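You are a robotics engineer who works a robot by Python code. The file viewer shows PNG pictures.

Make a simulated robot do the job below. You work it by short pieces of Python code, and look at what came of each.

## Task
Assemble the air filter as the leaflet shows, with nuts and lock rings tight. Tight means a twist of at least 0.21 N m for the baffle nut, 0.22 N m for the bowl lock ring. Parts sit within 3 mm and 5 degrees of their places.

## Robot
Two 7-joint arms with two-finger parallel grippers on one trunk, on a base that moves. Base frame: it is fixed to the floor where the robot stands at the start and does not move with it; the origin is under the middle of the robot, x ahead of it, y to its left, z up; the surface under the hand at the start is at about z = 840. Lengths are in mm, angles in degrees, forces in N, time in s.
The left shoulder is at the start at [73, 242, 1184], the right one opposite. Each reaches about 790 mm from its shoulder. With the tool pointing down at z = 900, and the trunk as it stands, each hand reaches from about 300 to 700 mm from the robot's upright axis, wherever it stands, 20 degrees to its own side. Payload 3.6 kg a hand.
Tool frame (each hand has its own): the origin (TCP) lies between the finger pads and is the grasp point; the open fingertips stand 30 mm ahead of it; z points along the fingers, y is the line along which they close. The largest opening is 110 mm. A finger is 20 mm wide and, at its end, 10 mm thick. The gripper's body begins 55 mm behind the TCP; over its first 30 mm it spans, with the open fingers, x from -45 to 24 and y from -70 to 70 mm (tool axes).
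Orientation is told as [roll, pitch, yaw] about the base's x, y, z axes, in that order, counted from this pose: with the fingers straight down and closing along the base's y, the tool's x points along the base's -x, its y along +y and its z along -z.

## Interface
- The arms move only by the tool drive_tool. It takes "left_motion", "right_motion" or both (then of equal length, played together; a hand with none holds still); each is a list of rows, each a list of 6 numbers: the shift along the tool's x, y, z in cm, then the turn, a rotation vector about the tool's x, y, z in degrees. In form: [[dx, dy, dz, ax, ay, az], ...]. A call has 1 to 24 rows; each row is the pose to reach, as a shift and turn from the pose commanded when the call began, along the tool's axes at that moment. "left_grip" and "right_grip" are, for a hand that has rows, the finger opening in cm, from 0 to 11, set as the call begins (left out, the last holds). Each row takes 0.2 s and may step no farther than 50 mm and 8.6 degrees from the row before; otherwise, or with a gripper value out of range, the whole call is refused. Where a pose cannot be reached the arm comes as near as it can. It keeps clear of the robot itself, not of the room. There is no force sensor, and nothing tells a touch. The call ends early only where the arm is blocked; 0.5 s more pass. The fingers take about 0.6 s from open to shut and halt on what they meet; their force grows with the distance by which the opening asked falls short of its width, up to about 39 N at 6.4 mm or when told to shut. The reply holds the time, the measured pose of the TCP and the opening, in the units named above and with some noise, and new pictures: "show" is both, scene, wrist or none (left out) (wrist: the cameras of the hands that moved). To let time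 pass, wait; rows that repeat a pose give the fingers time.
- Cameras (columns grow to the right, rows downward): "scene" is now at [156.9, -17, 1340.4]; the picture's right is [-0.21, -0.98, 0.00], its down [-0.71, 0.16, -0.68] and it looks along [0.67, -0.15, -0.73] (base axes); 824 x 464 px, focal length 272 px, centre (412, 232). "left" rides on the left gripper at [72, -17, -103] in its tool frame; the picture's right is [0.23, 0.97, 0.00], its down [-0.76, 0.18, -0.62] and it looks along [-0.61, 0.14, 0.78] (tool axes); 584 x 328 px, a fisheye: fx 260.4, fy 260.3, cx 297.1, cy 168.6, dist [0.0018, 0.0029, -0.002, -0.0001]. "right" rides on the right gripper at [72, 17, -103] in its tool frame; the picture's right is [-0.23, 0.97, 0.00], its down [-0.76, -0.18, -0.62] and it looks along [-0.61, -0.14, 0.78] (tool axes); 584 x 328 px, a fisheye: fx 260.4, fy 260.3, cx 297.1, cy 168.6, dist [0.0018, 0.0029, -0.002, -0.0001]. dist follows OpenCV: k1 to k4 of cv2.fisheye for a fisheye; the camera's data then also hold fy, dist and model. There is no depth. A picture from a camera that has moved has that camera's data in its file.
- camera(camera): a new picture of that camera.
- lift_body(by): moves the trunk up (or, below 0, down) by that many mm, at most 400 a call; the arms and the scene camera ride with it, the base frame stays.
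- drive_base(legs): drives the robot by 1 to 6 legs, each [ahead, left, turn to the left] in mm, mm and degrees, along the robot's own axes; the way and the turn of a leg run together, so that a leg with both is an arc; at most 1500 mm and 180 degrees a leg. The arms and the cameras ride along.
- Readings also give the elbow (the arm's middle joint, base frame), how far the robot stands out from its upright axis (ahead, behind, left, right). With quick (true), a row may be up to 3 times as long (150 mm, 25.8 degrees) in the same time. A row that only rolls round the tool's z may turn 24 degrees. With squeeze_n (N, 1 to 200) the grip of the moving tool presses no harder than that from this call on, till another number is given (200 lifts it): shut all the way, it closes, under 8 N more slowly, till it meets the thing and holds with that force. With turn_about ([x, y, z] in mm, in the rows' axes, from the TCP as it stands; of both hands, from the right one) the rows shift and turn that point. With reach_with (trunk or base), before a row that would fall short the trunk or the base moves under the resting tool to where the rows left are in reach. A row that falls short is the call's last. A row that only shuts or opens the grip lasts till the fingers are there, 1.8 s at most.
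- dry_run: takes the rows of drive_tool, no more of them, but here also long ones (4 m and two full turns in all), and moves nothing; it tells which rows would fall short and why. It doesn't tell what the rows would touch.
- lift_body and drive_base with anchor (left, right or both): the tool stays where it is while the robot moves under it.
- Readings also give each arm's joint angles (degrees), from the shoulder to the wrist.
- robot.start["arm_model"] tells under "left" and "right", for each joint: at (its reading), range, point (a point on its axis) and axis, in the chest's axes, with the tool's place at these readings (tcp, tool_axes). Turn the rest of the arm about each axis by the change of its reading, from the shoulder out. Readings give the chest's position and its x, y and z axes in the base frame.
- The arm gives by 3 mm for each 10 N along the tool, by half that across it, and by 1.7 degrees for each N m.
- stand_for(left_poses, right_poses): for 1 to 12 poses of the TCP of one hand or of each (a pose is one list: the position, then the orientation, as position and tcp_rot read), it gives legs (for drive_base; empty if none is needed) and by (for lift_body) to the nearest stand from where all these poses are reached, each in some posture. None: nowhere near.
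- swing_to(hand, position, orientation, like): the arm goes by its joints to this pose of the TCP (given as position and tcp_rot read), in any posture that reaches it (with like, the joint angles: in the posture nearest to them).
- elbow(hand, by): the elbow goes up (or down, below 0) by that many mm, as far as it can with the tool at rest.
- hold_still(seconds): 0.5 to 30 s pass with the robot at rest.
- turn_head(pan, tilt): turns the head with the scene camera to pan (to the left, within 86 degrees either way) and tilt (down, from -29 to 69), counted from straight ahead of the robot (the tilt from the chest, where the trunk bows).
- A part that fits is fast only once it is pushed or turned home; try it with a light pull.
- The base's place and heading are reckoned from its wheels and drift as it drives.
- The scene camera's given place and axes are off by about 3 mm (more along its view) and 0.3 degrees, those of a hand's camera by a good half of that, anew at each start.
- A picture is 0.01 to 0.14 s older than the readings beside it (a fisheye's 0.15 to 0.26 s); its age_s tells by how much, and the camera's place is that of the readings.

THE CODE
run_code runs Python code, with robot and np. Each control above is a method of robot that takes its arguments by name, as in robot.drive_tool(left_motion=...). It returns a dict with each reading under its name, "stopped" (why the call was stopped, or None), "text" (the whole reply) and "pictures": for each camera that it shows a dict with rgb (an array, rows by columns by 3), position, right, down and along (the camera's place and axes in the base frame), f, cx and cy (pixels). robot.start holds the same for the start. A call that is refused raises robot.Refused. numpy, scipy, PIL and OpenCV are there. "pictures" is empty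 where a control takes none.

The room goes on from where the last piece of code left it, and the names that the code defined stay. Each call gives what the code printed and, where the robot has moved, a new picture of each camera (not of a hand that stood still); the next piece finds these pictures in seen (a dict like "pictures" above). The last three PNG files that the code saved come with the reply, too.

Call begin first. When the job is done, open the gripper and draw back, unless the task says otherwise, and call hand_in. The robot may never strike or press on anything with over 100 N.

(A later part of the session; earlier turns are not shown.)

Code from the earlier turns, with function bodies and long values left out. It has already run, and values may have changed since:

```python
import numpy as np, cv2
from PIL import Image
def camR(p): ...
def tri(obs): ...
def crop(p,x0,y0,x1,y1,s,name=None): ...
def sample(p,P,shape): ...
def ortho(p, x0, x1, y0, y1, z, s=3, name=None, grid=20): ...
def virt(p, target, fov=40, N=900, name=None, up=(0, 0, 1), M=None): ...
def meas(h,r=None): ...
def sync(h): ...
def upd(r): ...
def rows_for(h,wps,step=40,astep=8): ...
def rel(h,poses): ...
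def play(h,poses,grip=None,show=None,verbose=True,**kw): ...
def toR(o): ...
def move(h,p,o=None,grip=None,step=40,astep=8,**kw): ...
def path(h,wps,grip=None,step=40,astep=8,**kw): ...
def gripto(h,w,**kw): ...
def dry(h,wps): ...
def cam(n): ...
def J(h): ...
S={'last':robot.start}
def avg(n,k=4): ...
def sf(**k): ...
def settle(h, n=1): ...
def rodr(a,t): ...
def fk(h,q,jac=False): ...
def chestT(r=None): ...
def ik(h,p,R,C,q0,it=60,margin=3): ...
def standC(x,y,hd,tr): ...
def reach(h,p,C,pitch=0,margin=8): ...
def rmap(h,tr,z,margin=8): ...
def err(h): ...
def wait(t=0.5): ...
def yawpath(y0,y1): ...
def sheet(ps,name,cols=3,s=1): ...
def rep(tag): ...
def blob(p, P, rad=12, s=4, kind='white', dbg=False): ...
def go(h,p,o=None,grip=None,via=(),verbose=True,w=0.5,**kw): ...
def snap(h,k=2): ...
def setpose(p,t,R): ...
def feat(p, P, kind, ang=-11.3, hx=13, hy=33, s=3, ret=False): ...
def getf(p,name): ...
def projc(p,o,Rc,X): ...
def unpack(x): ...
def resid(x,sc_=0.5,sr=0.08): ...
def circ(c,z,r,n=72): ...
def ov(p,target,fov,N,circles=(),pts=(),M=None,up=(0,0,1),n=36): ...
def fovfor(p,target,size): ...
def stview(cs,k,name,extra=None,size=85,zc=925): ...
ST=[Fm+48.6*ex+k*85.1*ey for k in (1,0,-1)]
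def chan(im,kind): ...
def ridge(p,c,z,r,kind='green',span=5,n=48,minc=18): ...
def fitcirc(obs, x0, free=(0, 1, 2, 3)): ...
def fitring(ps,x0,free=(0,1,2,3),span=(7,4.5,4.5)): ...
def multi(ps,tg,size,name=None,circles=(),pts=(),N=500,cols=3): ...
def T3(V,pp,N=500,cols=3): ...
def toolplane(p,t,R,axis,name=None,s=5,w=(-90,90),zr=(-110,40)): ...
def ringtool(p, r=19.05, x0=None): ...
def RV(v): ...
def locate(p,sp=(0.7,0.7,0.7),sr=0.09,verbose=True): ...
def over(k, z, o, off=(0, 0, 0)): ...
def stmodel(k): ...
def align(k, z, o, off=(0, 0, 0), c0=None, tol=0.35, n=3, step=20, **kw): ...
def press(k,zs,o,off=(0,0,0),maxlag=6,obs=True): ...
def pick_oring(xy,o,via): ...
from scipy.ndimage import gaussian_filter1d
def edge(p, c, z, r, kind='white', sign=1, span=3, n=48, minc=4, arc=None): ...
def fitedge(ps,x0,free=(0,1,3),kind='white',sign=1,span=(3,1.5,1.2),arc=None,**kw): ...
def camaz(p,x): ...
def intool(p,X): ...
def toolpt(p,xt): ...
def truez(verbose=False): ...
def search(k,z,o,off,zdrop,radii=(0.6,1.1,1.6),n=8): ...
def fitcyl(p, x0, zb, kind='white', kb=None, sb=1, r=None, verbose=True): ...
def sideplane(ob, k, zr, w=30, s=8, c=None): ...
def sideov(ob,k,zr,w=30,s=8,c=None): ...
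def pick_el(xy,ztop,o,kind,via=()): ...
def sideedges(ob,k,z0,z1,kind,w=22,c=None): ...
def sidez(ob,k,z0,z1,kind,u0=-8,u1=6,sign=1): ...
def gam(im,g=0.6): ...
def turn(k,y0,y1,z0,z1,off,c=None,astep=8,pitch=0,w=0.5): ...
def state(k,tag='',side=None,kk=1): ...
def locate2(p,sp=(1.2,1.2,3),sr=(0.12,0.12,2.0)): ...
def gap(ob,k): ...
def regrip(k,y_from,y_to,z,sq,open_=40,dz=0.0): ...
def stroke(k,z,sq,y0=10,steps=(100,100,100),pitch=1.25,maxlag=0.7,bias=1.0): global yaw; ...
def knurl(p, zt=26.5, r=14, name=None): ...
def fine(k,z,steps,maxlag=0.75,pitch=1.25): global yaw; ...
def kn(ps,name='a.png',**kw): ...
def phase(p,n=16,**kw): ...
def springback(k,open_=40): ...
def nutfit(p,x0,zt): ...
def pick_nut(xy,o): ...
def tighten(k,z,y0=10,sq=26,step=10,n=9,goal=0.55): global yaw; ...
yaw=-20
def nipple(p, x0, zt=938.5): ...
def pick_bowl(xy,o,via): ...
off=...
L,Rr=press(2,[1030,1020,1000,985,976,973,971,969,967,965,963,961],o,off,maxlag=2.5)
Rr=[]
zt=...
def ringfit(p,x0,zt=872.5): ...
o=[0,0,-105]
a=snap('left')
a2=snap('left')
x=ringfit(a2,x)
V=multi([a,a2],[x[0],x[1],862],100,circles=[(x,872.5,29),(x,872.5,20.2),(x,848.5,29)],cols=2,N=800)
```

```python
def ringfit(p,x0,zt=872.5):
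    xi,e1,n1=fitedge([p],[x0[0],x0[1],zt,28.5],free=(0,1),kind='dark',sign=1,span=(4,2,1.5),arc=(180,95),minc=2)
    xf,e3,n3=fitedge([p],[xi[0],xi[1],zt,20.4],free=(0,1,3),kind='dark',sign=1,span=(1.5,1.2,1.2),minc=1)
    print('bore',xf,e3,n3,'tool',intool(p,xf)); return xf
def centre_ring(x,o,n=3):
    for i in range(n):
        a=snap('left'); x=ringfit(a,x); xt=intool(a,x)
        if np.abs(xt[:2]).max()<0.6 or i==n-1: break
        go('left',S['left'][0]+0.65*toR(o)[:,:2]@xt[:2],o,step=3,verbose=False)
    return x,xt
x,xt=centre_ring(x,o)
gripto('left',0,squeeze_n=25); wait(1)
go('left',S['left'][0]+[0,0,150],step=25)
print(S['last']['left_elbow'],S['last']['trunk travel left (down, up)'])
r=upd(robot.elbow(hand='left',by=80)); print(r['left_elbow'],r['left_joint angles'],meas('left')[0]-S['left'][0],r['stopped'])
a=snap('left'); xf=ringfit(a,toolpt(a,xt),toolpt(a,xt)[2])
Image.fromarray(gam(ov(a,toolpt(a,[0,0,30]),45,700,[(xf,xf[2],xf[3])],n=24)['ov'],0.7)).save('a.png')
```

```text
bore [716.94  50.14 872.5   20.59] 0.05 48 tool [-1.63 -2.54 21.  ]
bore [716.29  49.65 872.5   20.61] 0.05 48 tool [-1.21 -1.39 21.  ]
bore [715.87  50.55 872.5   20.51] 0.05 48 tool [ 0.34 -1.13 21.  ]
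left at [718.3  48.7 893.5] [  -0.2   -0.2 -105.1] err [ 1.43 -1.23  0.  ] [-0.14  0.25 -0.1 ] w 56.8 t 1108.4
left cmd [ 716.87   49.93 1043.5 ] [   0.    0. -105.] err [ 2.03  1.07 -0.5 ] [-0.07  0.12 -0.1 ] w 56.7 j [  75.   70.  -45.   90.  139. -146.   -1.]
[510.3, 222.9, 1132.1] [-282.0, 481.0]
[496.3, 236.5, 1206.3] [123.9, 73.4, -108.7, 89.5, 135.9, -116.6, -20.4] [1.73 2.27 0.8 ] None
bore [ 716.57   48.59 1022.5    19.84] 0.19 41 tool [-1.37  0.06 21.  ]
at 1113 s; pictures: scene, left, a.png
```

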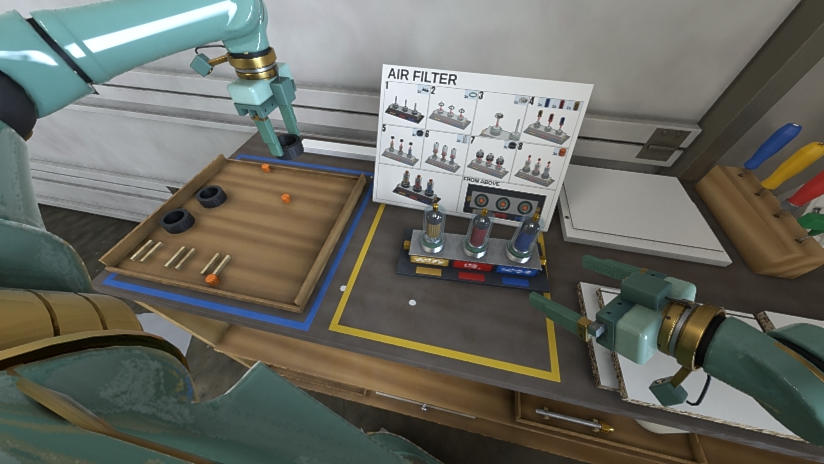

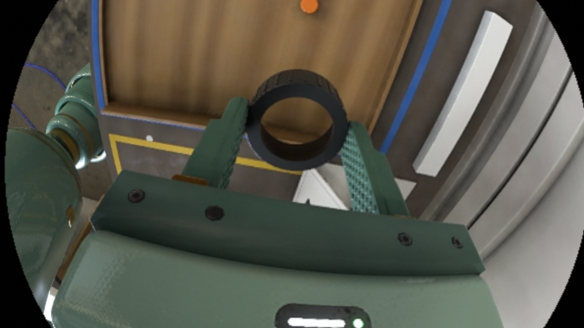

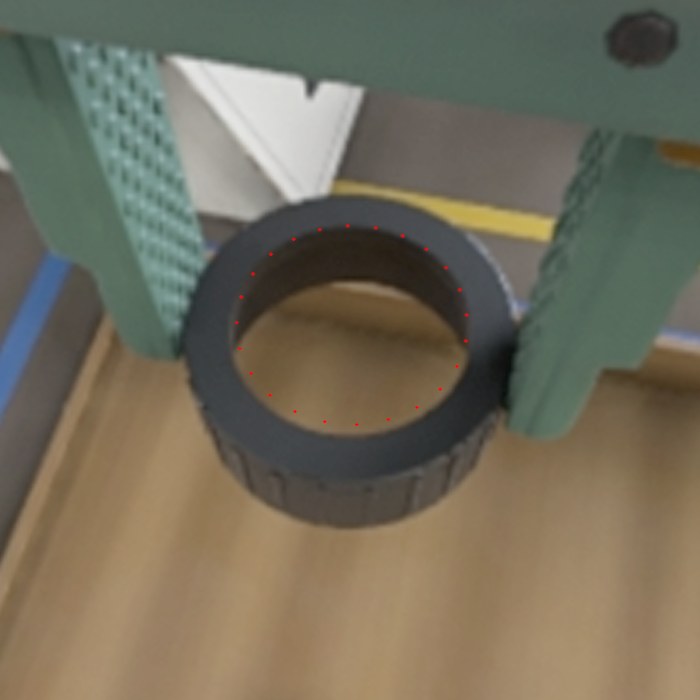

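```python
o=[0,0,-49.5]; off=(0.2,0,0)
go('left',over(0,1052,o,off),o,via=[([600,-80,1055],[0,0,-70])],w=0)
go('left',over(0,1043,o,off),o,step=5,w=0,verbose=False)
p=align(0,1038,o,off,step=2,tol=0.4,n=2); ob=snap('right',4)
print('ring',sideedges(ob,0,995,1003,'dark',w=36),'nipple',sideedges(ob,0,979,986,'yellow',w=10),'c',S['c'])
tg=[*ST[0][:2],995]
sheet([gam(ov(p,tg,45,800,[(ST[0],977,19.7),(ST[0],1017,20.4)],n=24)['ov'],0.8),sideov(ob,0,(940,1040),50,8)],'a.png',2)
```

```text
left cmd [ 560.6  -231.78 1052.  ] [  0.    0.  -49.5] err [-2.9  -0.22 -1.9 ] [0.08 0.06 0.  ] w 56.7 j [ 131.   34. -117.  105.  141.  -91.   70.]
 align z 1038 e [ 0.18 -0.18 -0.53] rot [ 0.01 -0.02 -0.06]
ring (np.float64(-26.81), np.float64(30.72), np.float64(1.95)) nipple (np.float64(-1.44), np.float64(3.95), np.float64(1.26)) c [0. 0. 0.]
at 1118 s; pictures: scene, left, a.png
```

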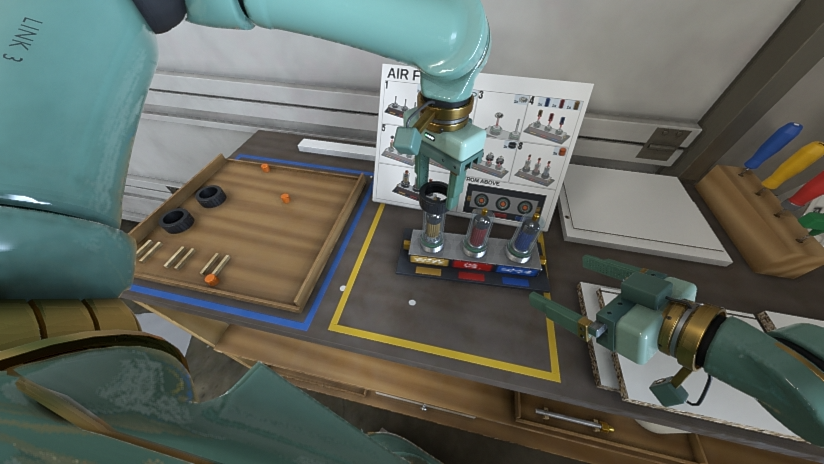

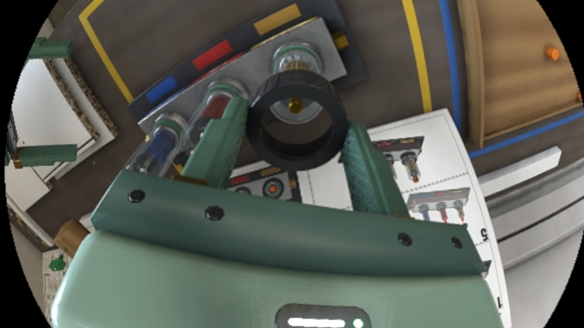

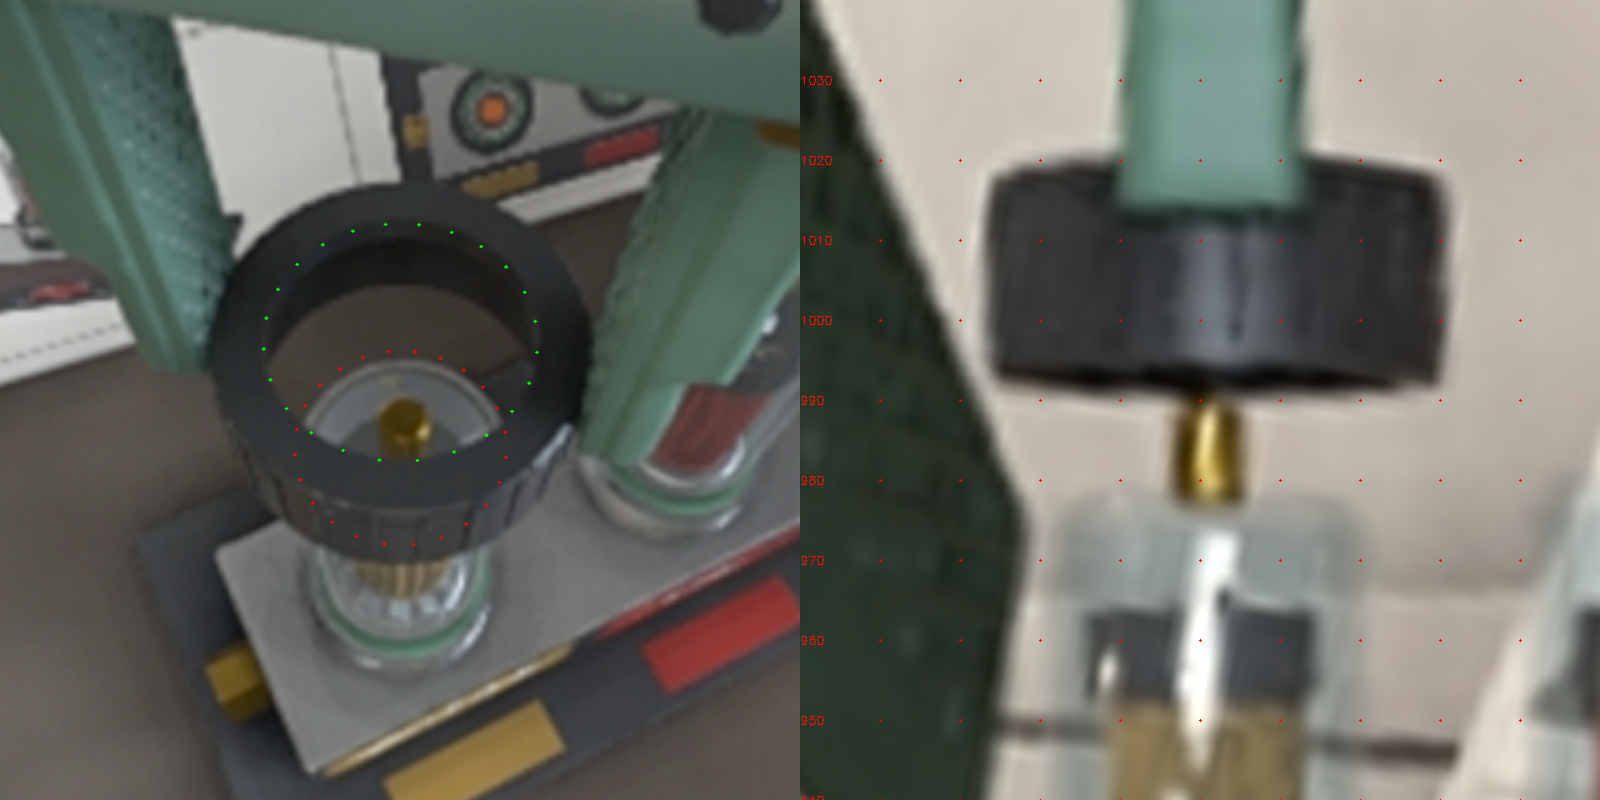

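```python
off=(-0.8,0.2,0)
L,Rr=press(0,[1025,1010,1005,1002,999,995,985,965,950,945,941,939,937,935],o,off,maxlag=2.2)
sheet([sideov(q,0,(870,1000),42,5) for q in Rr[-4:]],'a.png',4)
```

```text
z 1025 true z 1025.1 read z 1025.0 e [ 0.96 -0.52  0.15] rot [-0.02 -0.04 -0.07] w 56.7
 z 1010 true z 1010.0 read z 1009.9 e [ 0.39 -0.42 -0.03] rot [-0.01 -0.02 -0.08] w 56.7
 z 1005 true z 1004.9 read z 1005.4 e [-0.07 -0.03 -0.13] rot [ 0.01  0.   -0.08] w 56.7
 z 1002 true z 1001.5 read z 1002.3 e [-0.63 -0.32 -0.52] rot [ 0.    0.02 -0.08] w 56.7
 z 999 true z 998.6 read z 999.3 e [-0.15 -0.65 -0.37] rot [ 0.    0.   -0.07] w 56.7
 z 995 true z 995.2 read z 995.0 e [-0.15 -0.16  0.25] rot [ 0.01  0.   -0.07] w 56.7
 z 985 true z 985.0 read z 984.7 e [-0.09 -0.55  0.01] rot [ 0.01 -0.   -0.08] w 56.7
 z 965 true z 964.6 read z 964.8 e [-0.32 -0.14 -0.36] rot [ 0.03  0.   -0.08] w 56.7
 z 950 true z 949.9 read z 949.7 e [-0.51 -0.16 -0.07] rot [ 0.06  0.   -0.09] w 56.7
 z 945 true z 945.2 read z 945.5 e [-0.71  0.32  0.25] rot [ 0.06  0.01 -0.08] w 56.7
 z 941 true z 941.0 read z 941.9 e [-0.47 -0.41  0.04] rot [ 0.08 -0.01 -0.07] w 56.7
 z 939 true z 939.6 read z 939.5 e [-0.06 -0.61  0.56] rot [ 0.05 -0.01 -0.08] w 56.7
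 z 937 true z 937.2 read z 938.8 e [-0.06 -0.65  0.16] rot [ 0.07 -0.01 -0.09] w 56.7
 z 935 true z 934.5 read z 933.7 e [-0.51 -0.03 -0.46] rot [ 0.1  -0.01 -0.08] w 56.7
at 1137 s; pictures: scene, left, a.png
```

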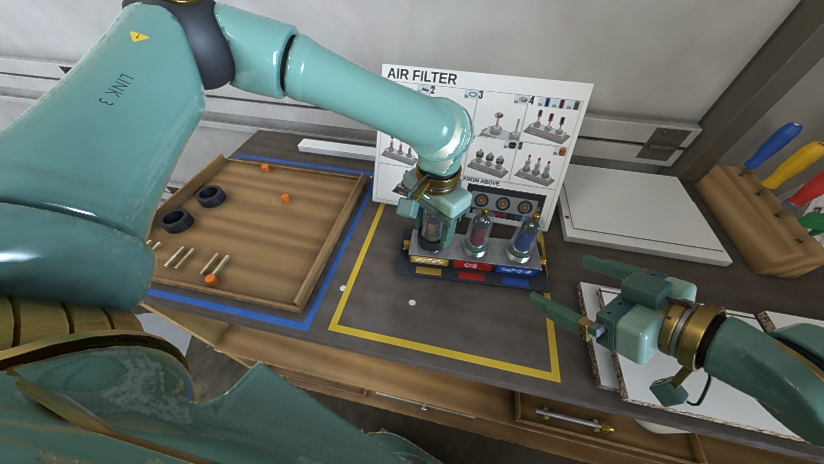

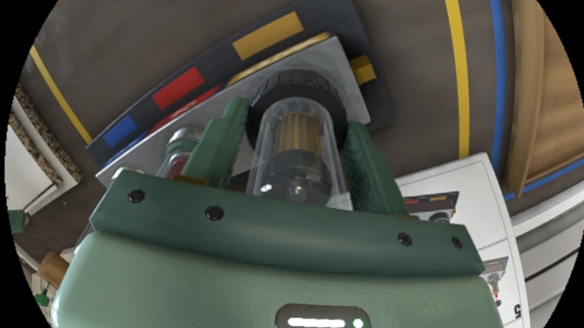

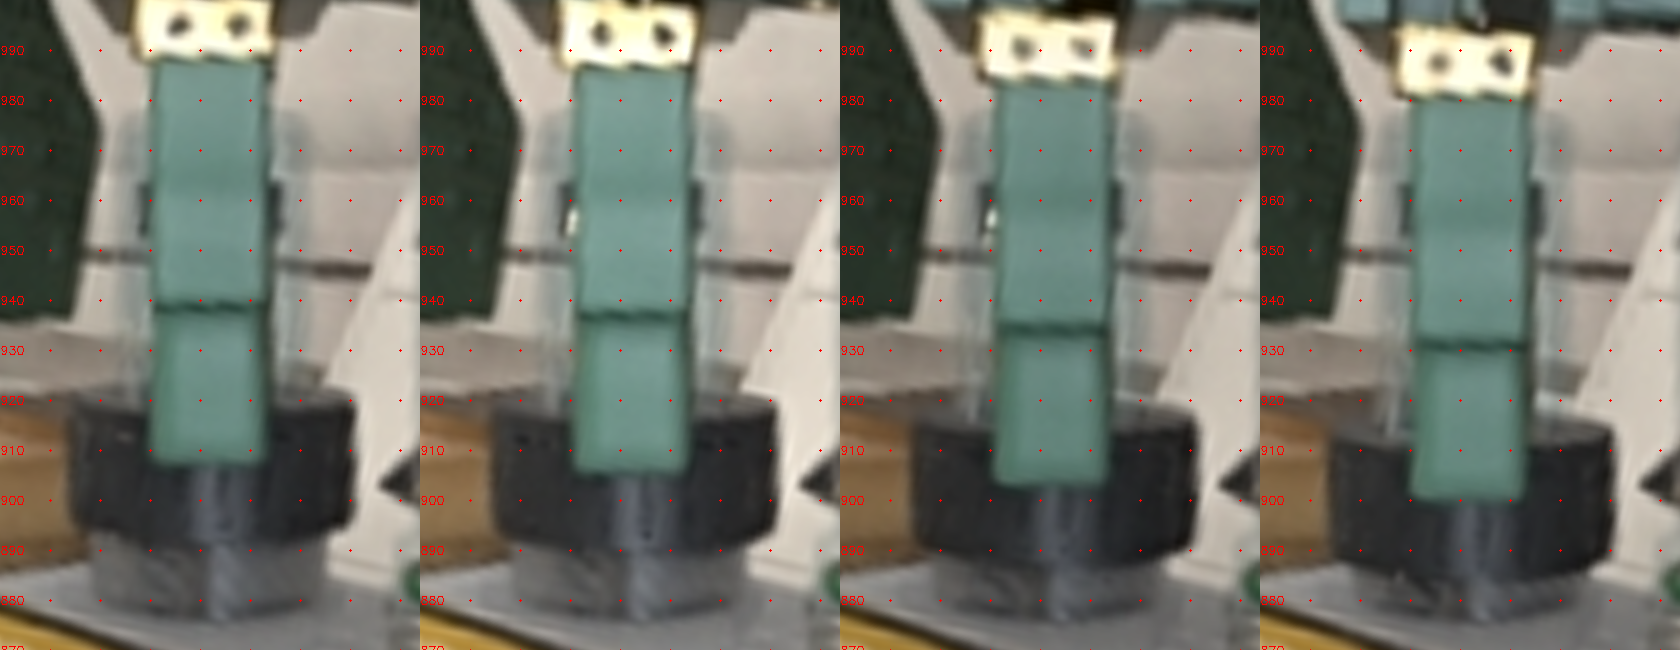

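```python
def ringz(ob,k):
    # heights of the ring's top and bottom at its flanks, and of the nut top (963) as a reference
    im,u,z,rt=sideplane(ob,k,(872,925),40,8); lum=im.astype(float).mean(2)
    return im,u,z
q0=snap('right',3)
gripto('left',72); wait(0.7)
q1=snap('right',3)
sheet([gam(sideov(q,0,(870,935),42,9),0.7) for q in (q0,q1)],'a.png',2)
```

```text
left at [ 560.2 -233.1  934.3] [ -0.1   0.3 -49.7] err [ 0.4  -1.95 -0.7 ] [ 0.16  0.27 -0.2 ] w 71.6 t 1137.4
at 1138 s; pictures: scene, left, a.png
```

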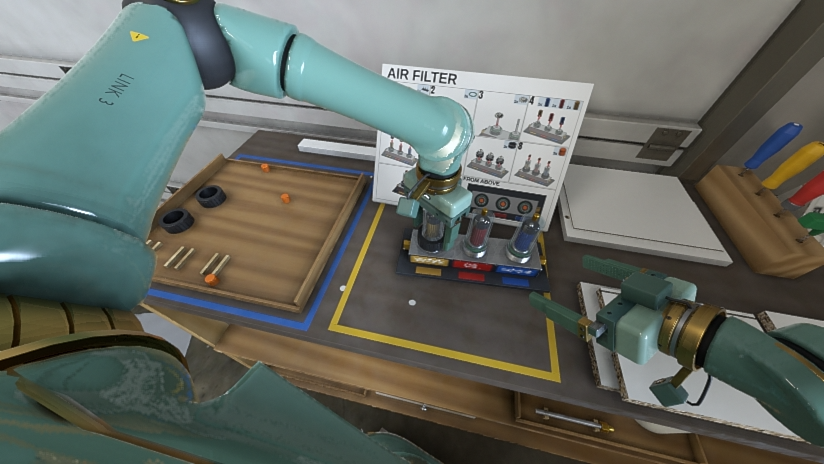

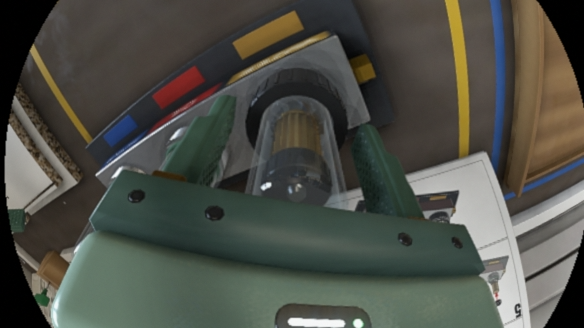

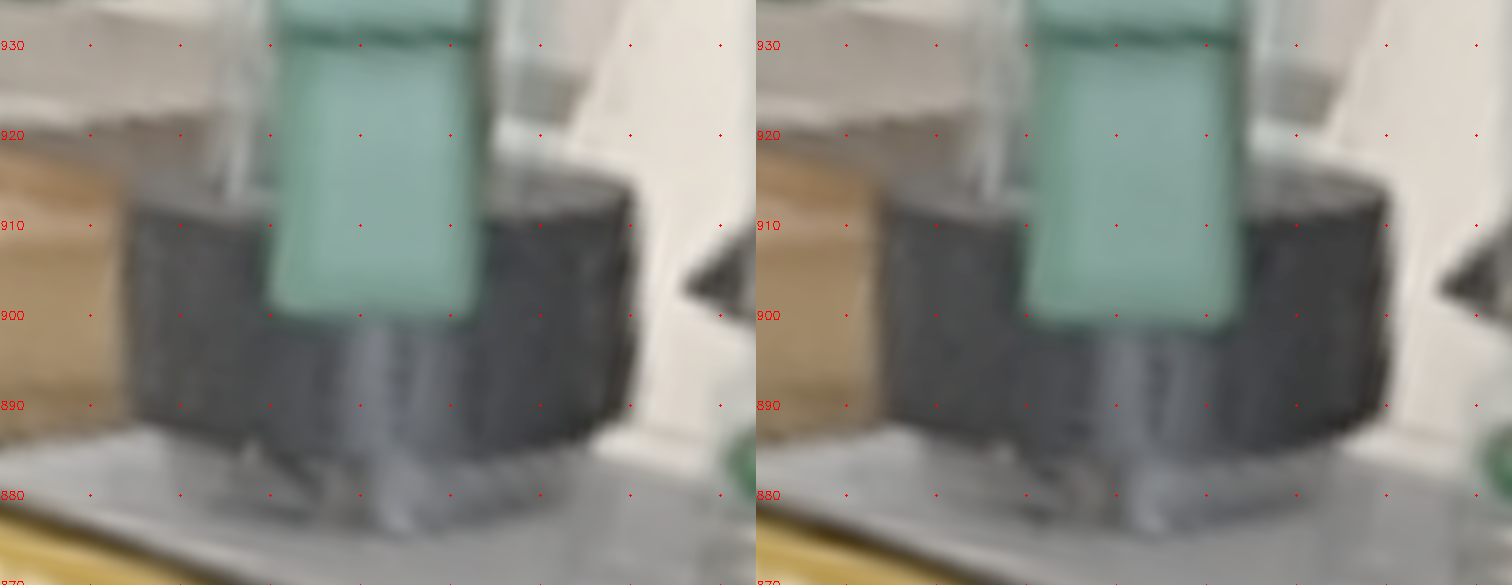

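```python
off=(0,0,0); S['c']=np.zeros(3)
go('left',over(0,950,o),o,step=5,verbose=False)
gripto('left',45); wait(0.5)
L,Rr=press(0,[946,944,942,940,938,936,935],o,off,maxlag=3)
sheet([gam(sideov(q,0,(870,935),42,5),0.7) for q in Rr[-4:]],'a.png',4)
```

```text
left at [ 560.8 -231.9  950.5] [  0.1   0.1 -49.7] err [ 0.33 -0.27  0.5 ] [ 0.14 -0.01 -0.2 ] w 44.9 t 1141.1
 z 946 true z 946.1 read z 946.5 e [-0.13  0.29  0.13] rot [ 0.09 -0.01 -0.09] w 44.9
 z 944 true z 944.6 read z 945.4 e [ 0.16 -0.13  0.56] rot [ 0.09 -0.02 -0.1 ] w 44.9
 z 942 true z 943.2 read z 943.5 e [ 0.63 -0.25  1.18] rot [ 0.06 -0.03 -0.06] w 45.0
 z 940 true z 943.1 read z 943.5 e [ 0.61 -0.25  3.14] rot [ 0.06 -0.02 -0.06] w 45.0
at 1146 s; pictures: scene, left, a.png
```

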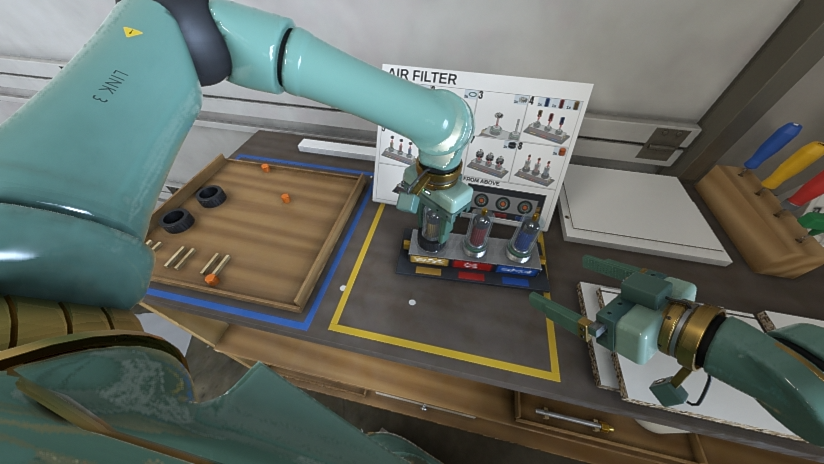

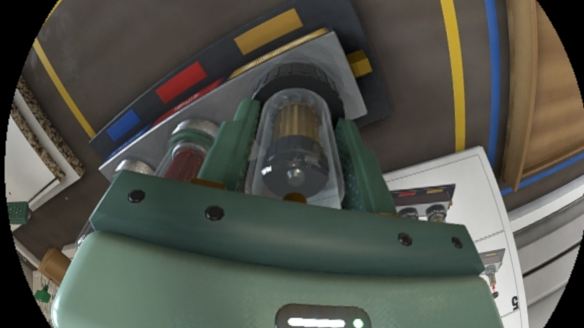

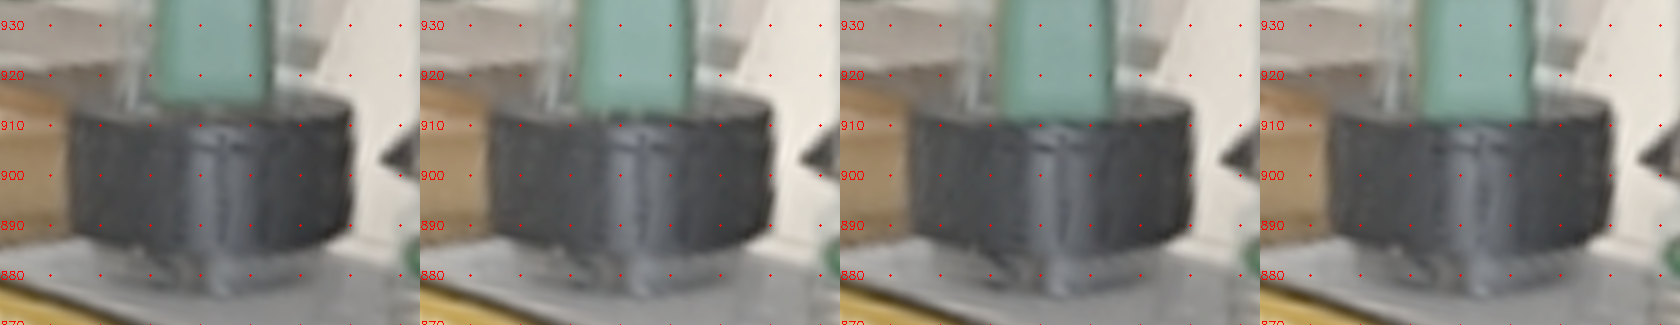

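```python
def rstroke(k,z0,z1,sq,y0=10,steps=(100,100,100),maxlag=0.7,open_=70):
    global yaw
    gripto('left',open_,verbose=False); wait(0.5)
    zc=S['left'][0][2]
    turn(k,yaw,y0,zc,zc,(0,0,0),c=np.zeros(3),astep=8.4,w=0) if yaw!=y0 else None
    yaw=y0
    go('left',over(k,z0,[0,0,yaw]),[0,0,yaw],step=4,verbose=False)
    if S['stop']: return []
    gripto('left',0,squeeze_n=sq,verbose=False); wait(0.8); state(k,'gripped')
    out=[]; tot=sum(steps); done=0
    for dy in steps:
        za=S['left'][0][2]; done+=dy; zb=z0+(z1-z0)*(0.35+0.65*done/tot)
        turn(k,yaw,yaw-dy,za,zb,(0,0,0),c=np.zeros(3)); yaw-=dy
        if S['stop']: break
        p=state(k); q=snap('right'); out.append((p,q))
        if abs(err('left')[1][2])>maxlag: print('LAG'); break
    return out
go('left',over(0,946,o),o,step=3,verbose=False); yaw=-49.5
O1=rstroke(0,937.5,934.6,12,y0=10)
O2=rstroke(0,936.5,934.0,12,y0=10) if not S['stop'] else []
sheet([gam(sideov(q,0,(870,935),42,6),0.7) for p,q in O1+O2],'a.png',3)
```

```text
gripped yaw 10.0 cmdz 937.5 nf 1 vis [0.62 0.09 0.49] rot [ 0.   -0.01 -0.49] | read [ 0.63 -0.17  0.2 ] lag 0.00 w 57.0 j7 125.4
 yaw -90.0 cmdz 935.9 nf 2 vis [-0.7  -1.15  0.4 ] rot [-0.02  0.   -0.12] | read [-0.67 -2.97  1.94] lag -0.20 w 57.0 j7 33.2
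 yaw 170.0 cmdz 935.2 nf 1 vis [-0.46  0.14  2.9 ] rot [0.01 0.02 0.21] | read [-1.77  0.93  1.87] lag 0.10 w 57.0 j7 -60.7
 yaw 70.0 cmdz 934.6 nf 1 vis [-0.26  0.2   1.53] rot [ 0.01  0.01 -0.47] | read [-0.37 -0.37  2.1 ] lag -0.20 w 57.0 j7 -155.1
gripped yaw 10.0 cmdz 936.5 nf 1 vis [0.12 0.09 0.19] rot [ 0.   -0.   -0.26] | read [ 0.73 -0.37  1.  ] lag 0.00 w 56.9 j7 125.8
 yaw -90.0 cmdz 935.1 nf 2 vis [-0.85 -1.26  0.38] rot [-0.02  0.   -0.04] | read [-1.67 -1.27  0.62] lag -0.10 w 56.5 j7 32.8
 yaw 170.0 cmdz 934.5 nf 1 vis [-0.2   0.08  1.24] rot [0.   0.01 0.03] | read [-0.37  0.53  0.86] lag -0.10 w 56.1 j7 -61.0
 yaw 70.0 cmdz 934.0 nf 1 vis [-0.33  0.03  1.16] rot [0.   0.01 0.54] | read [-0.97 -2.07  2.7 ] lag -0.00 w 55.7 j7 -155.6
at 1187 s; pictures: scene, left, a.png
```

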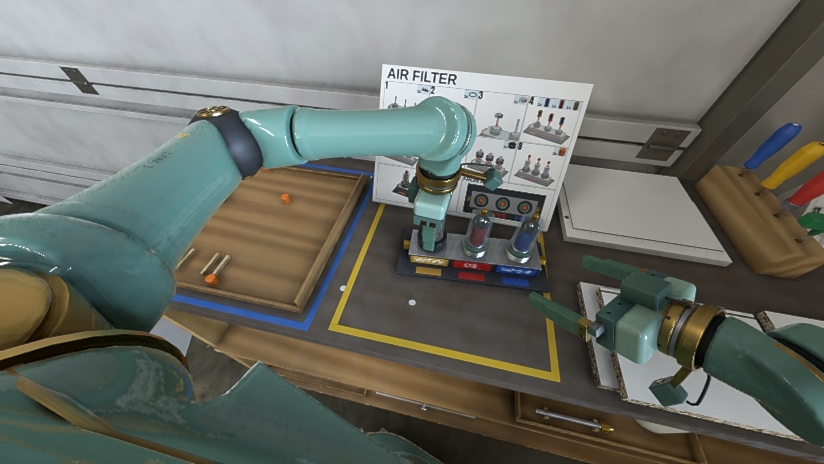

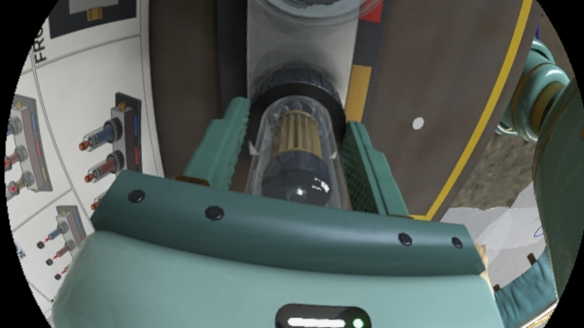

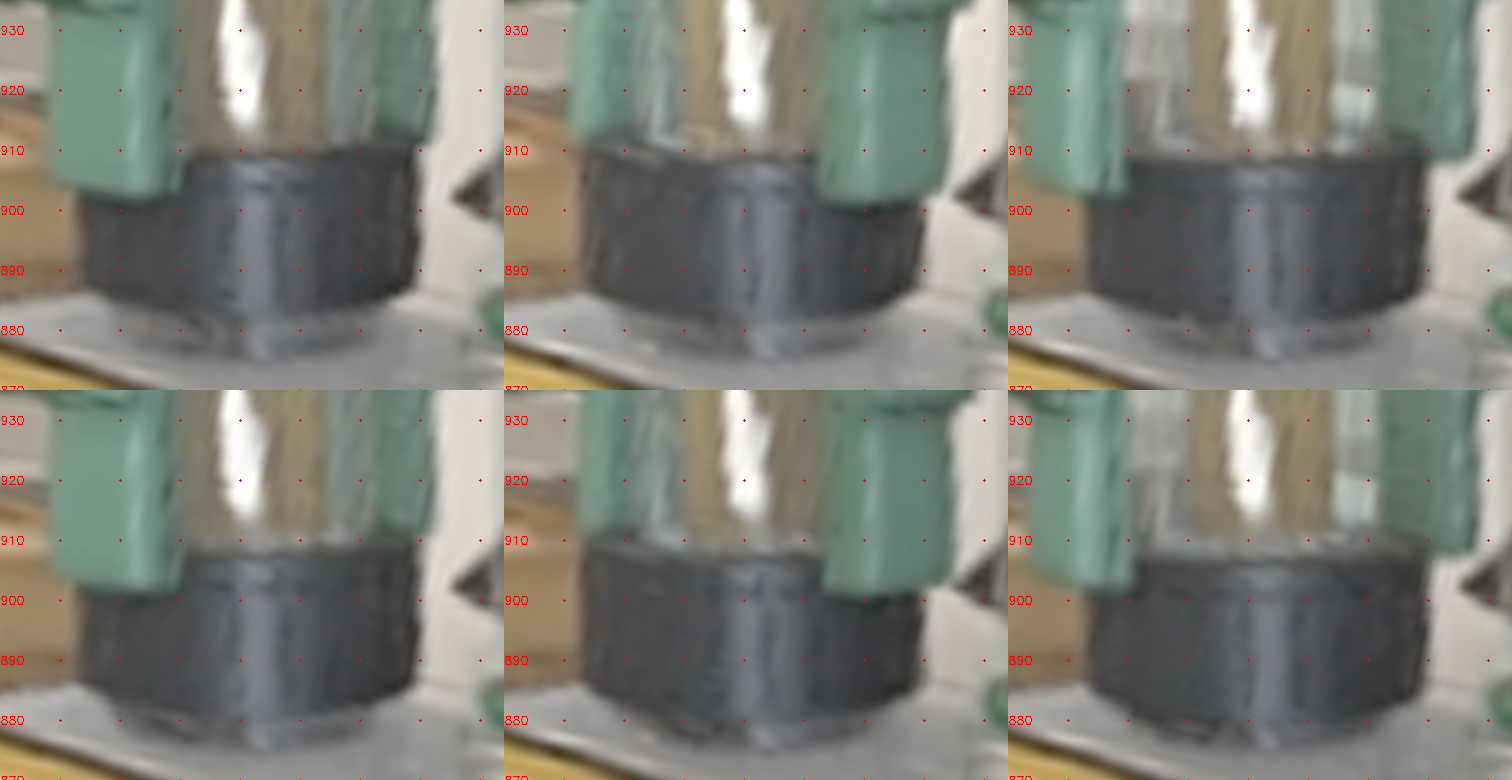

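```python
import inspect
gripto('left',70,verbose=False); wait(0.6)
ob=snap('right',3); p=snap('left')
from PIL import Image
Image.fromarray(sideov(ob,0,(865,1010),w=60,s=6)).save('a.png')
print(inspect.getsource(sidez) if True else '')
```

```text
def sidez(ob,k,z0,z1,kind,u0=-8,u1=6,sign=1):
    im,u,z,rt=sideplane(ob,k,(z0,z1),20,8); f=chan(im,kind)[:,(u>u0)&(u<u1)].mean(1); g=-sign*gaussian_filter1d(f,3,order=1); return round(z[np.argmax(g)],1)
at 1188 s; pictures: scene, left, a.png
```

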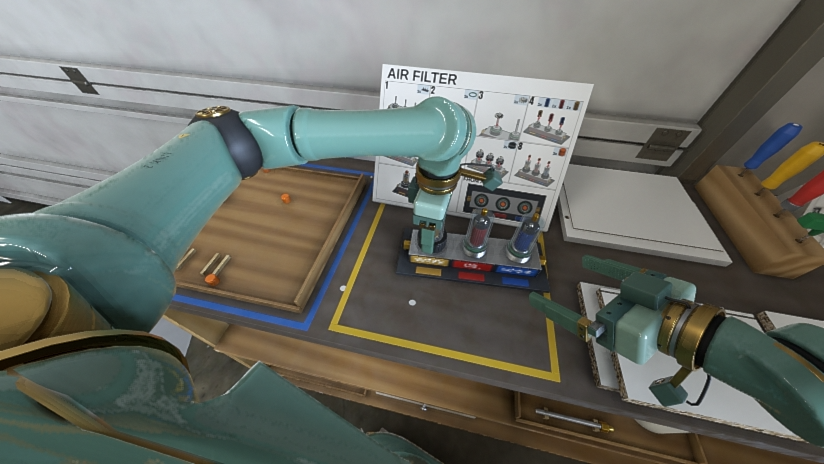

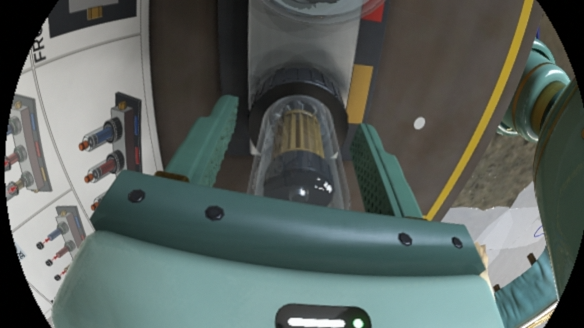

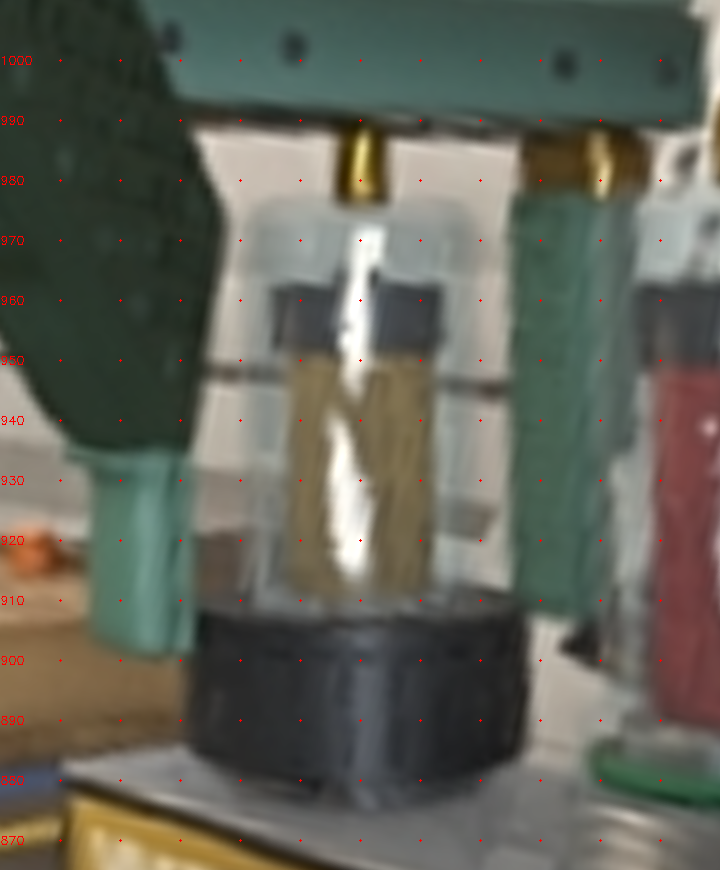

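```python
go('left',over(0,936.5,[0,0,yaw]),[0,0,yaw],step=3,verbose=False)
out=rstroke(0,935.0,934.2,12)
ob=snap('right',3)
Image.fromarray(sideov(ob,0,(865,1010),w=60,s=6)).save('a.png')
print(yaw,S['stop'])
```

```text
gripped yaw 10.0 cmdz 935.0 nf 1 vis [-0.16  0.09  0.01] rot [ 0.    0.   -0.14] | read [-0.17 -0.97 -0.4 ] lag -0.10 w 55.6 j7 125.0
 yaw -90.0 cmdz 934.5 nf 2 vis [-0.91 -0.85 -0.09] rot [-0.02  0.    0.23] | read [-0.07 -0.47  1.45] lag 0.00 w 55.3 j7 33.1
 yaw 170.0 cmdz 934.4 nf 1 vis [-0.32  0.14  2.05] rot [ 0.    0.01 -0.03] | read [-2.37 -0.17  0.43] lag -0.30 w 55.3 j7 -61.0
 yaw 70.0 cmdz 934.2 nf 1 vis [-0.06  0.14  0.71] rot [ 0.   0.  -0.6] | read [ 0.43  0.43 -0.8 ] lag -0.20 w 55.3 j7 -155.7
-290 False
at 1212 s; pictures: scene, left, a.png
```

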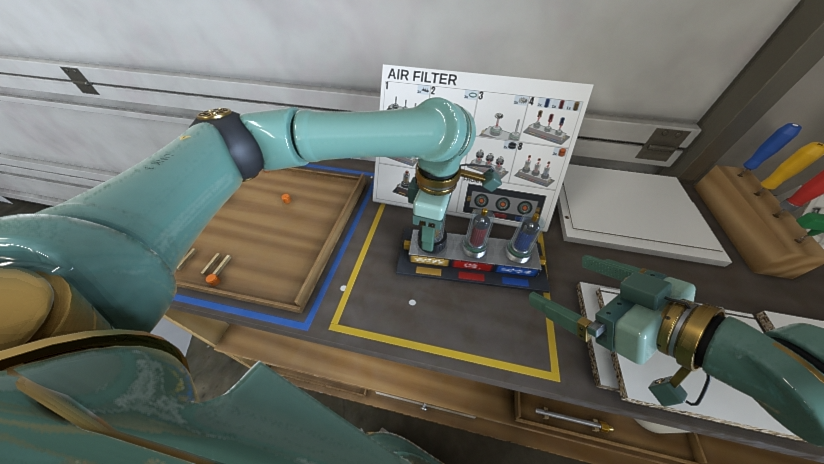

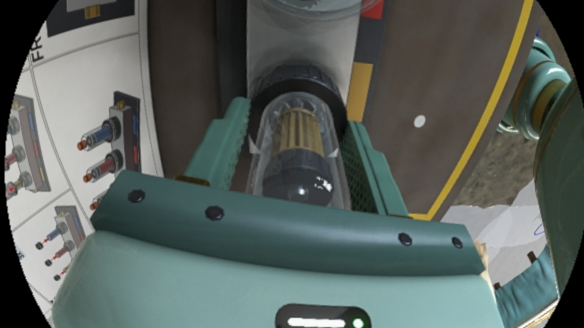

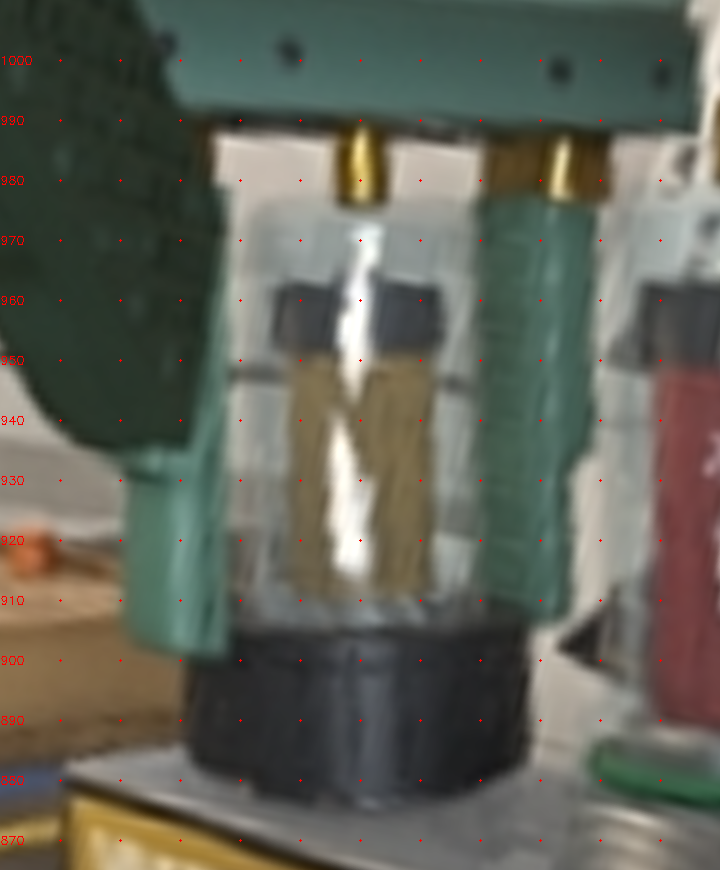

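```python
gripto('left',70,verbose=False); wait(0.6)
ob2=snap('right',3); p=snap('left')
a=sideov(ob2,0,(868,925),w=40,s=10)
Image.fromarray(a).save('a.png')
print(ob2['position'] if 'position' in ob2 else ob2.keys())
```

```text
[ 284.3 -468.4  962.8]
at 1213 s; pictures: scene, left, a.png
```

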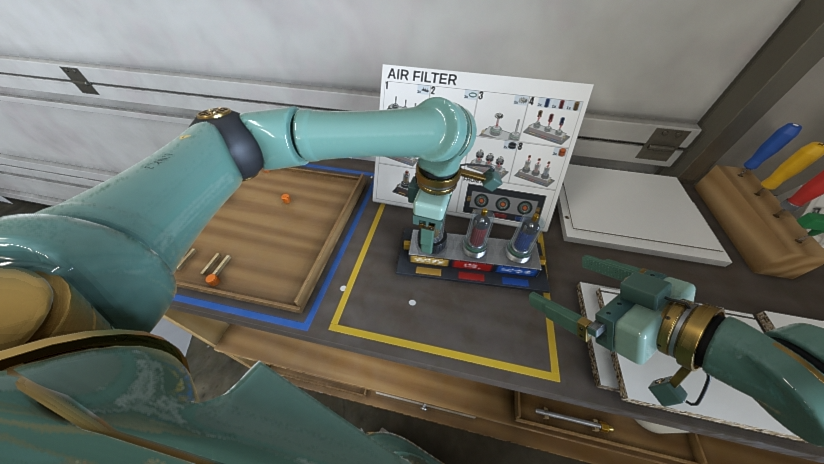

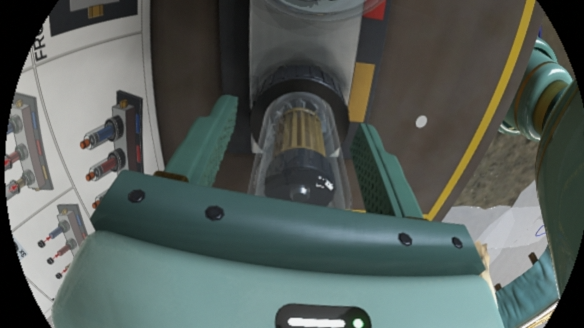

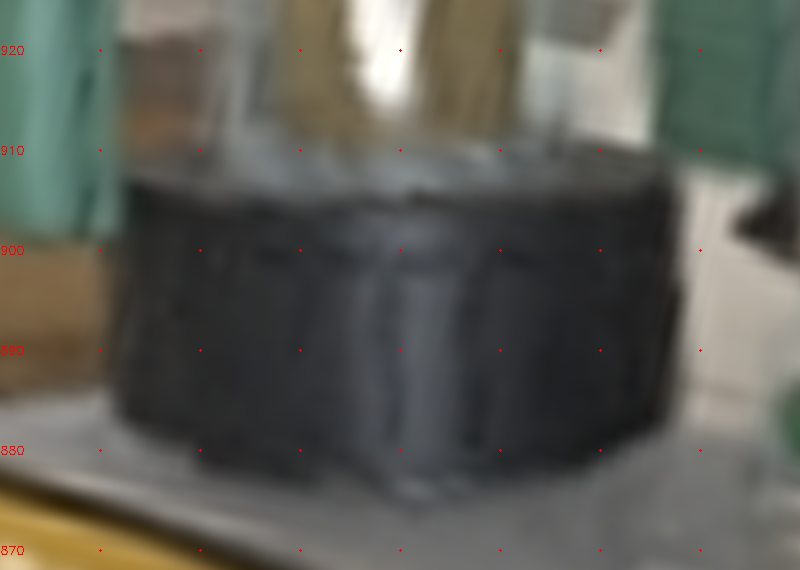

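```python
go('left',over(0,936.5,[0,0,yaw]),[0,0,yaw],step=3,verbose=False)
out=rstroke(0,934.2,934.0,14,steps=(50,50,50,50,50,50))
ob=snap('right',3)
Image.fromarray(sideov(ob,0,(868,925),w=40,s=10)).save('a.png')
print(yaw,S['stop'])
```

```text
gripped yaw 10.0 cmdz 934.2 nf 1 vis [-0.24  0.11 -0.03] rot [ 0.    0.   -0.14] | read [-0.27  0.83  0.1 ] lag 0.10 w 55.4 j7 125.3
 yaw -40.0 cmdz 934.1 nf 3 vis [-0.43 -0.15 -0.46] rot [ 0.1  -0.01  0.03] | read [-0.37  0.33 -0.01] lag 0.00 w 55.4 j7 79.8
 yaw -90.0 cmdz 934.1 nf 2 vis [-0.73  0.   -0.93] rot [-0.    0.01  0.26] | read [-0.87  0.13 -0.29] lag 0.10 w 55.4 j7 33.4
 yaw -140.0 cmdz 934.1 nf 1 vis [-0.13  0.03  0.59] rot [0.  0.  0.1] | read [-0.27  0.43 -0.17] lag 0.00 w 55.4 j7 -13.7
 yaw 170.0 cmdz 934.0 nf 1 vis [-0.22  0.06  1.33] rot [0.   0.01 0.16] | read [-0.27  0.93 -0.24] lag 0.10 w 55.4 j7 -61.3
 yaw 120.0 cmdz 934.0 nf 0 vis [0. 0. 0.] rot [0. 0. 0.] | read [ 0.03 -0.27  1.38] lag -0.30 w 56.0 j7 -108.7
 yaw 70.0 cmdz 934.0 nf 1 vis [-0.27  0.02  0.94] rot [0.   0.01 0.47] | read [-0.57  0.13  0.9 ] lag 0.20 w 56.0 j7 -155.2
-290 False
at 1240 s; pictures: scene, left, a.png
```

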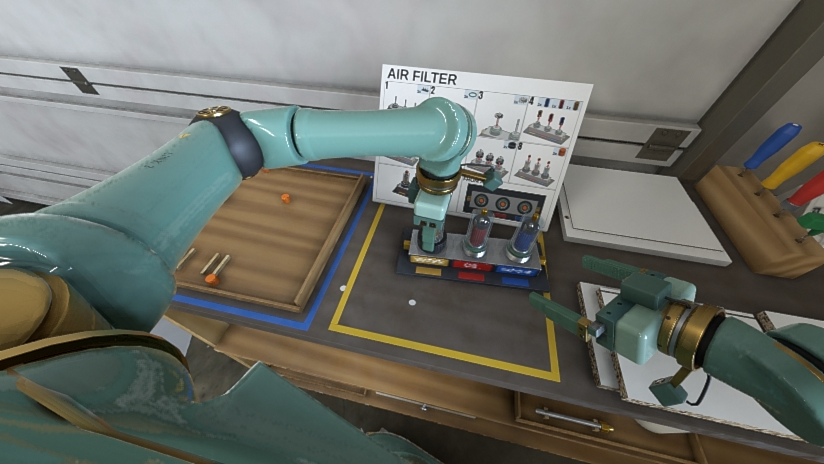

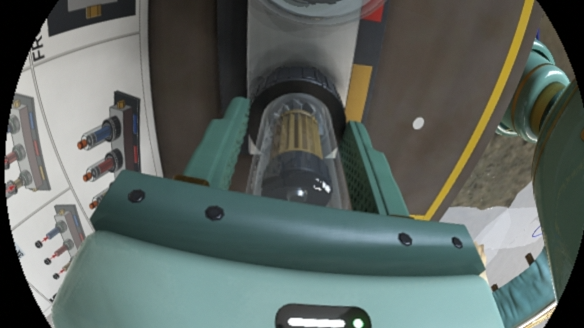

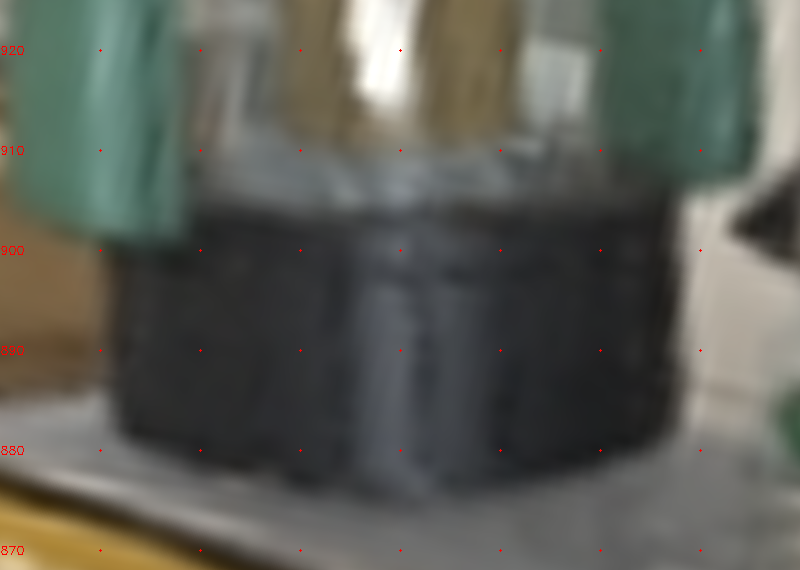

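```python
ims=[]
for p,q in out:
    im=p['rgb'][45:135,235:365].astype(np.float32)/255
    im=(np.clip(im*2.0,0,1)**0.7*255).astype(np.uint8)
    ims.append(cv2.resize(im,None,fx=4,fy=4,interpolation=cv2.INTER_CUBIC))
sheet(ims,'a.png',3)
sheet([gam(sideov(q,0,(868,925),w=40,s=6)) for p,q in out],'b.png',3)
```

```text
at 1240 s; pictures: a.png, b.png
```

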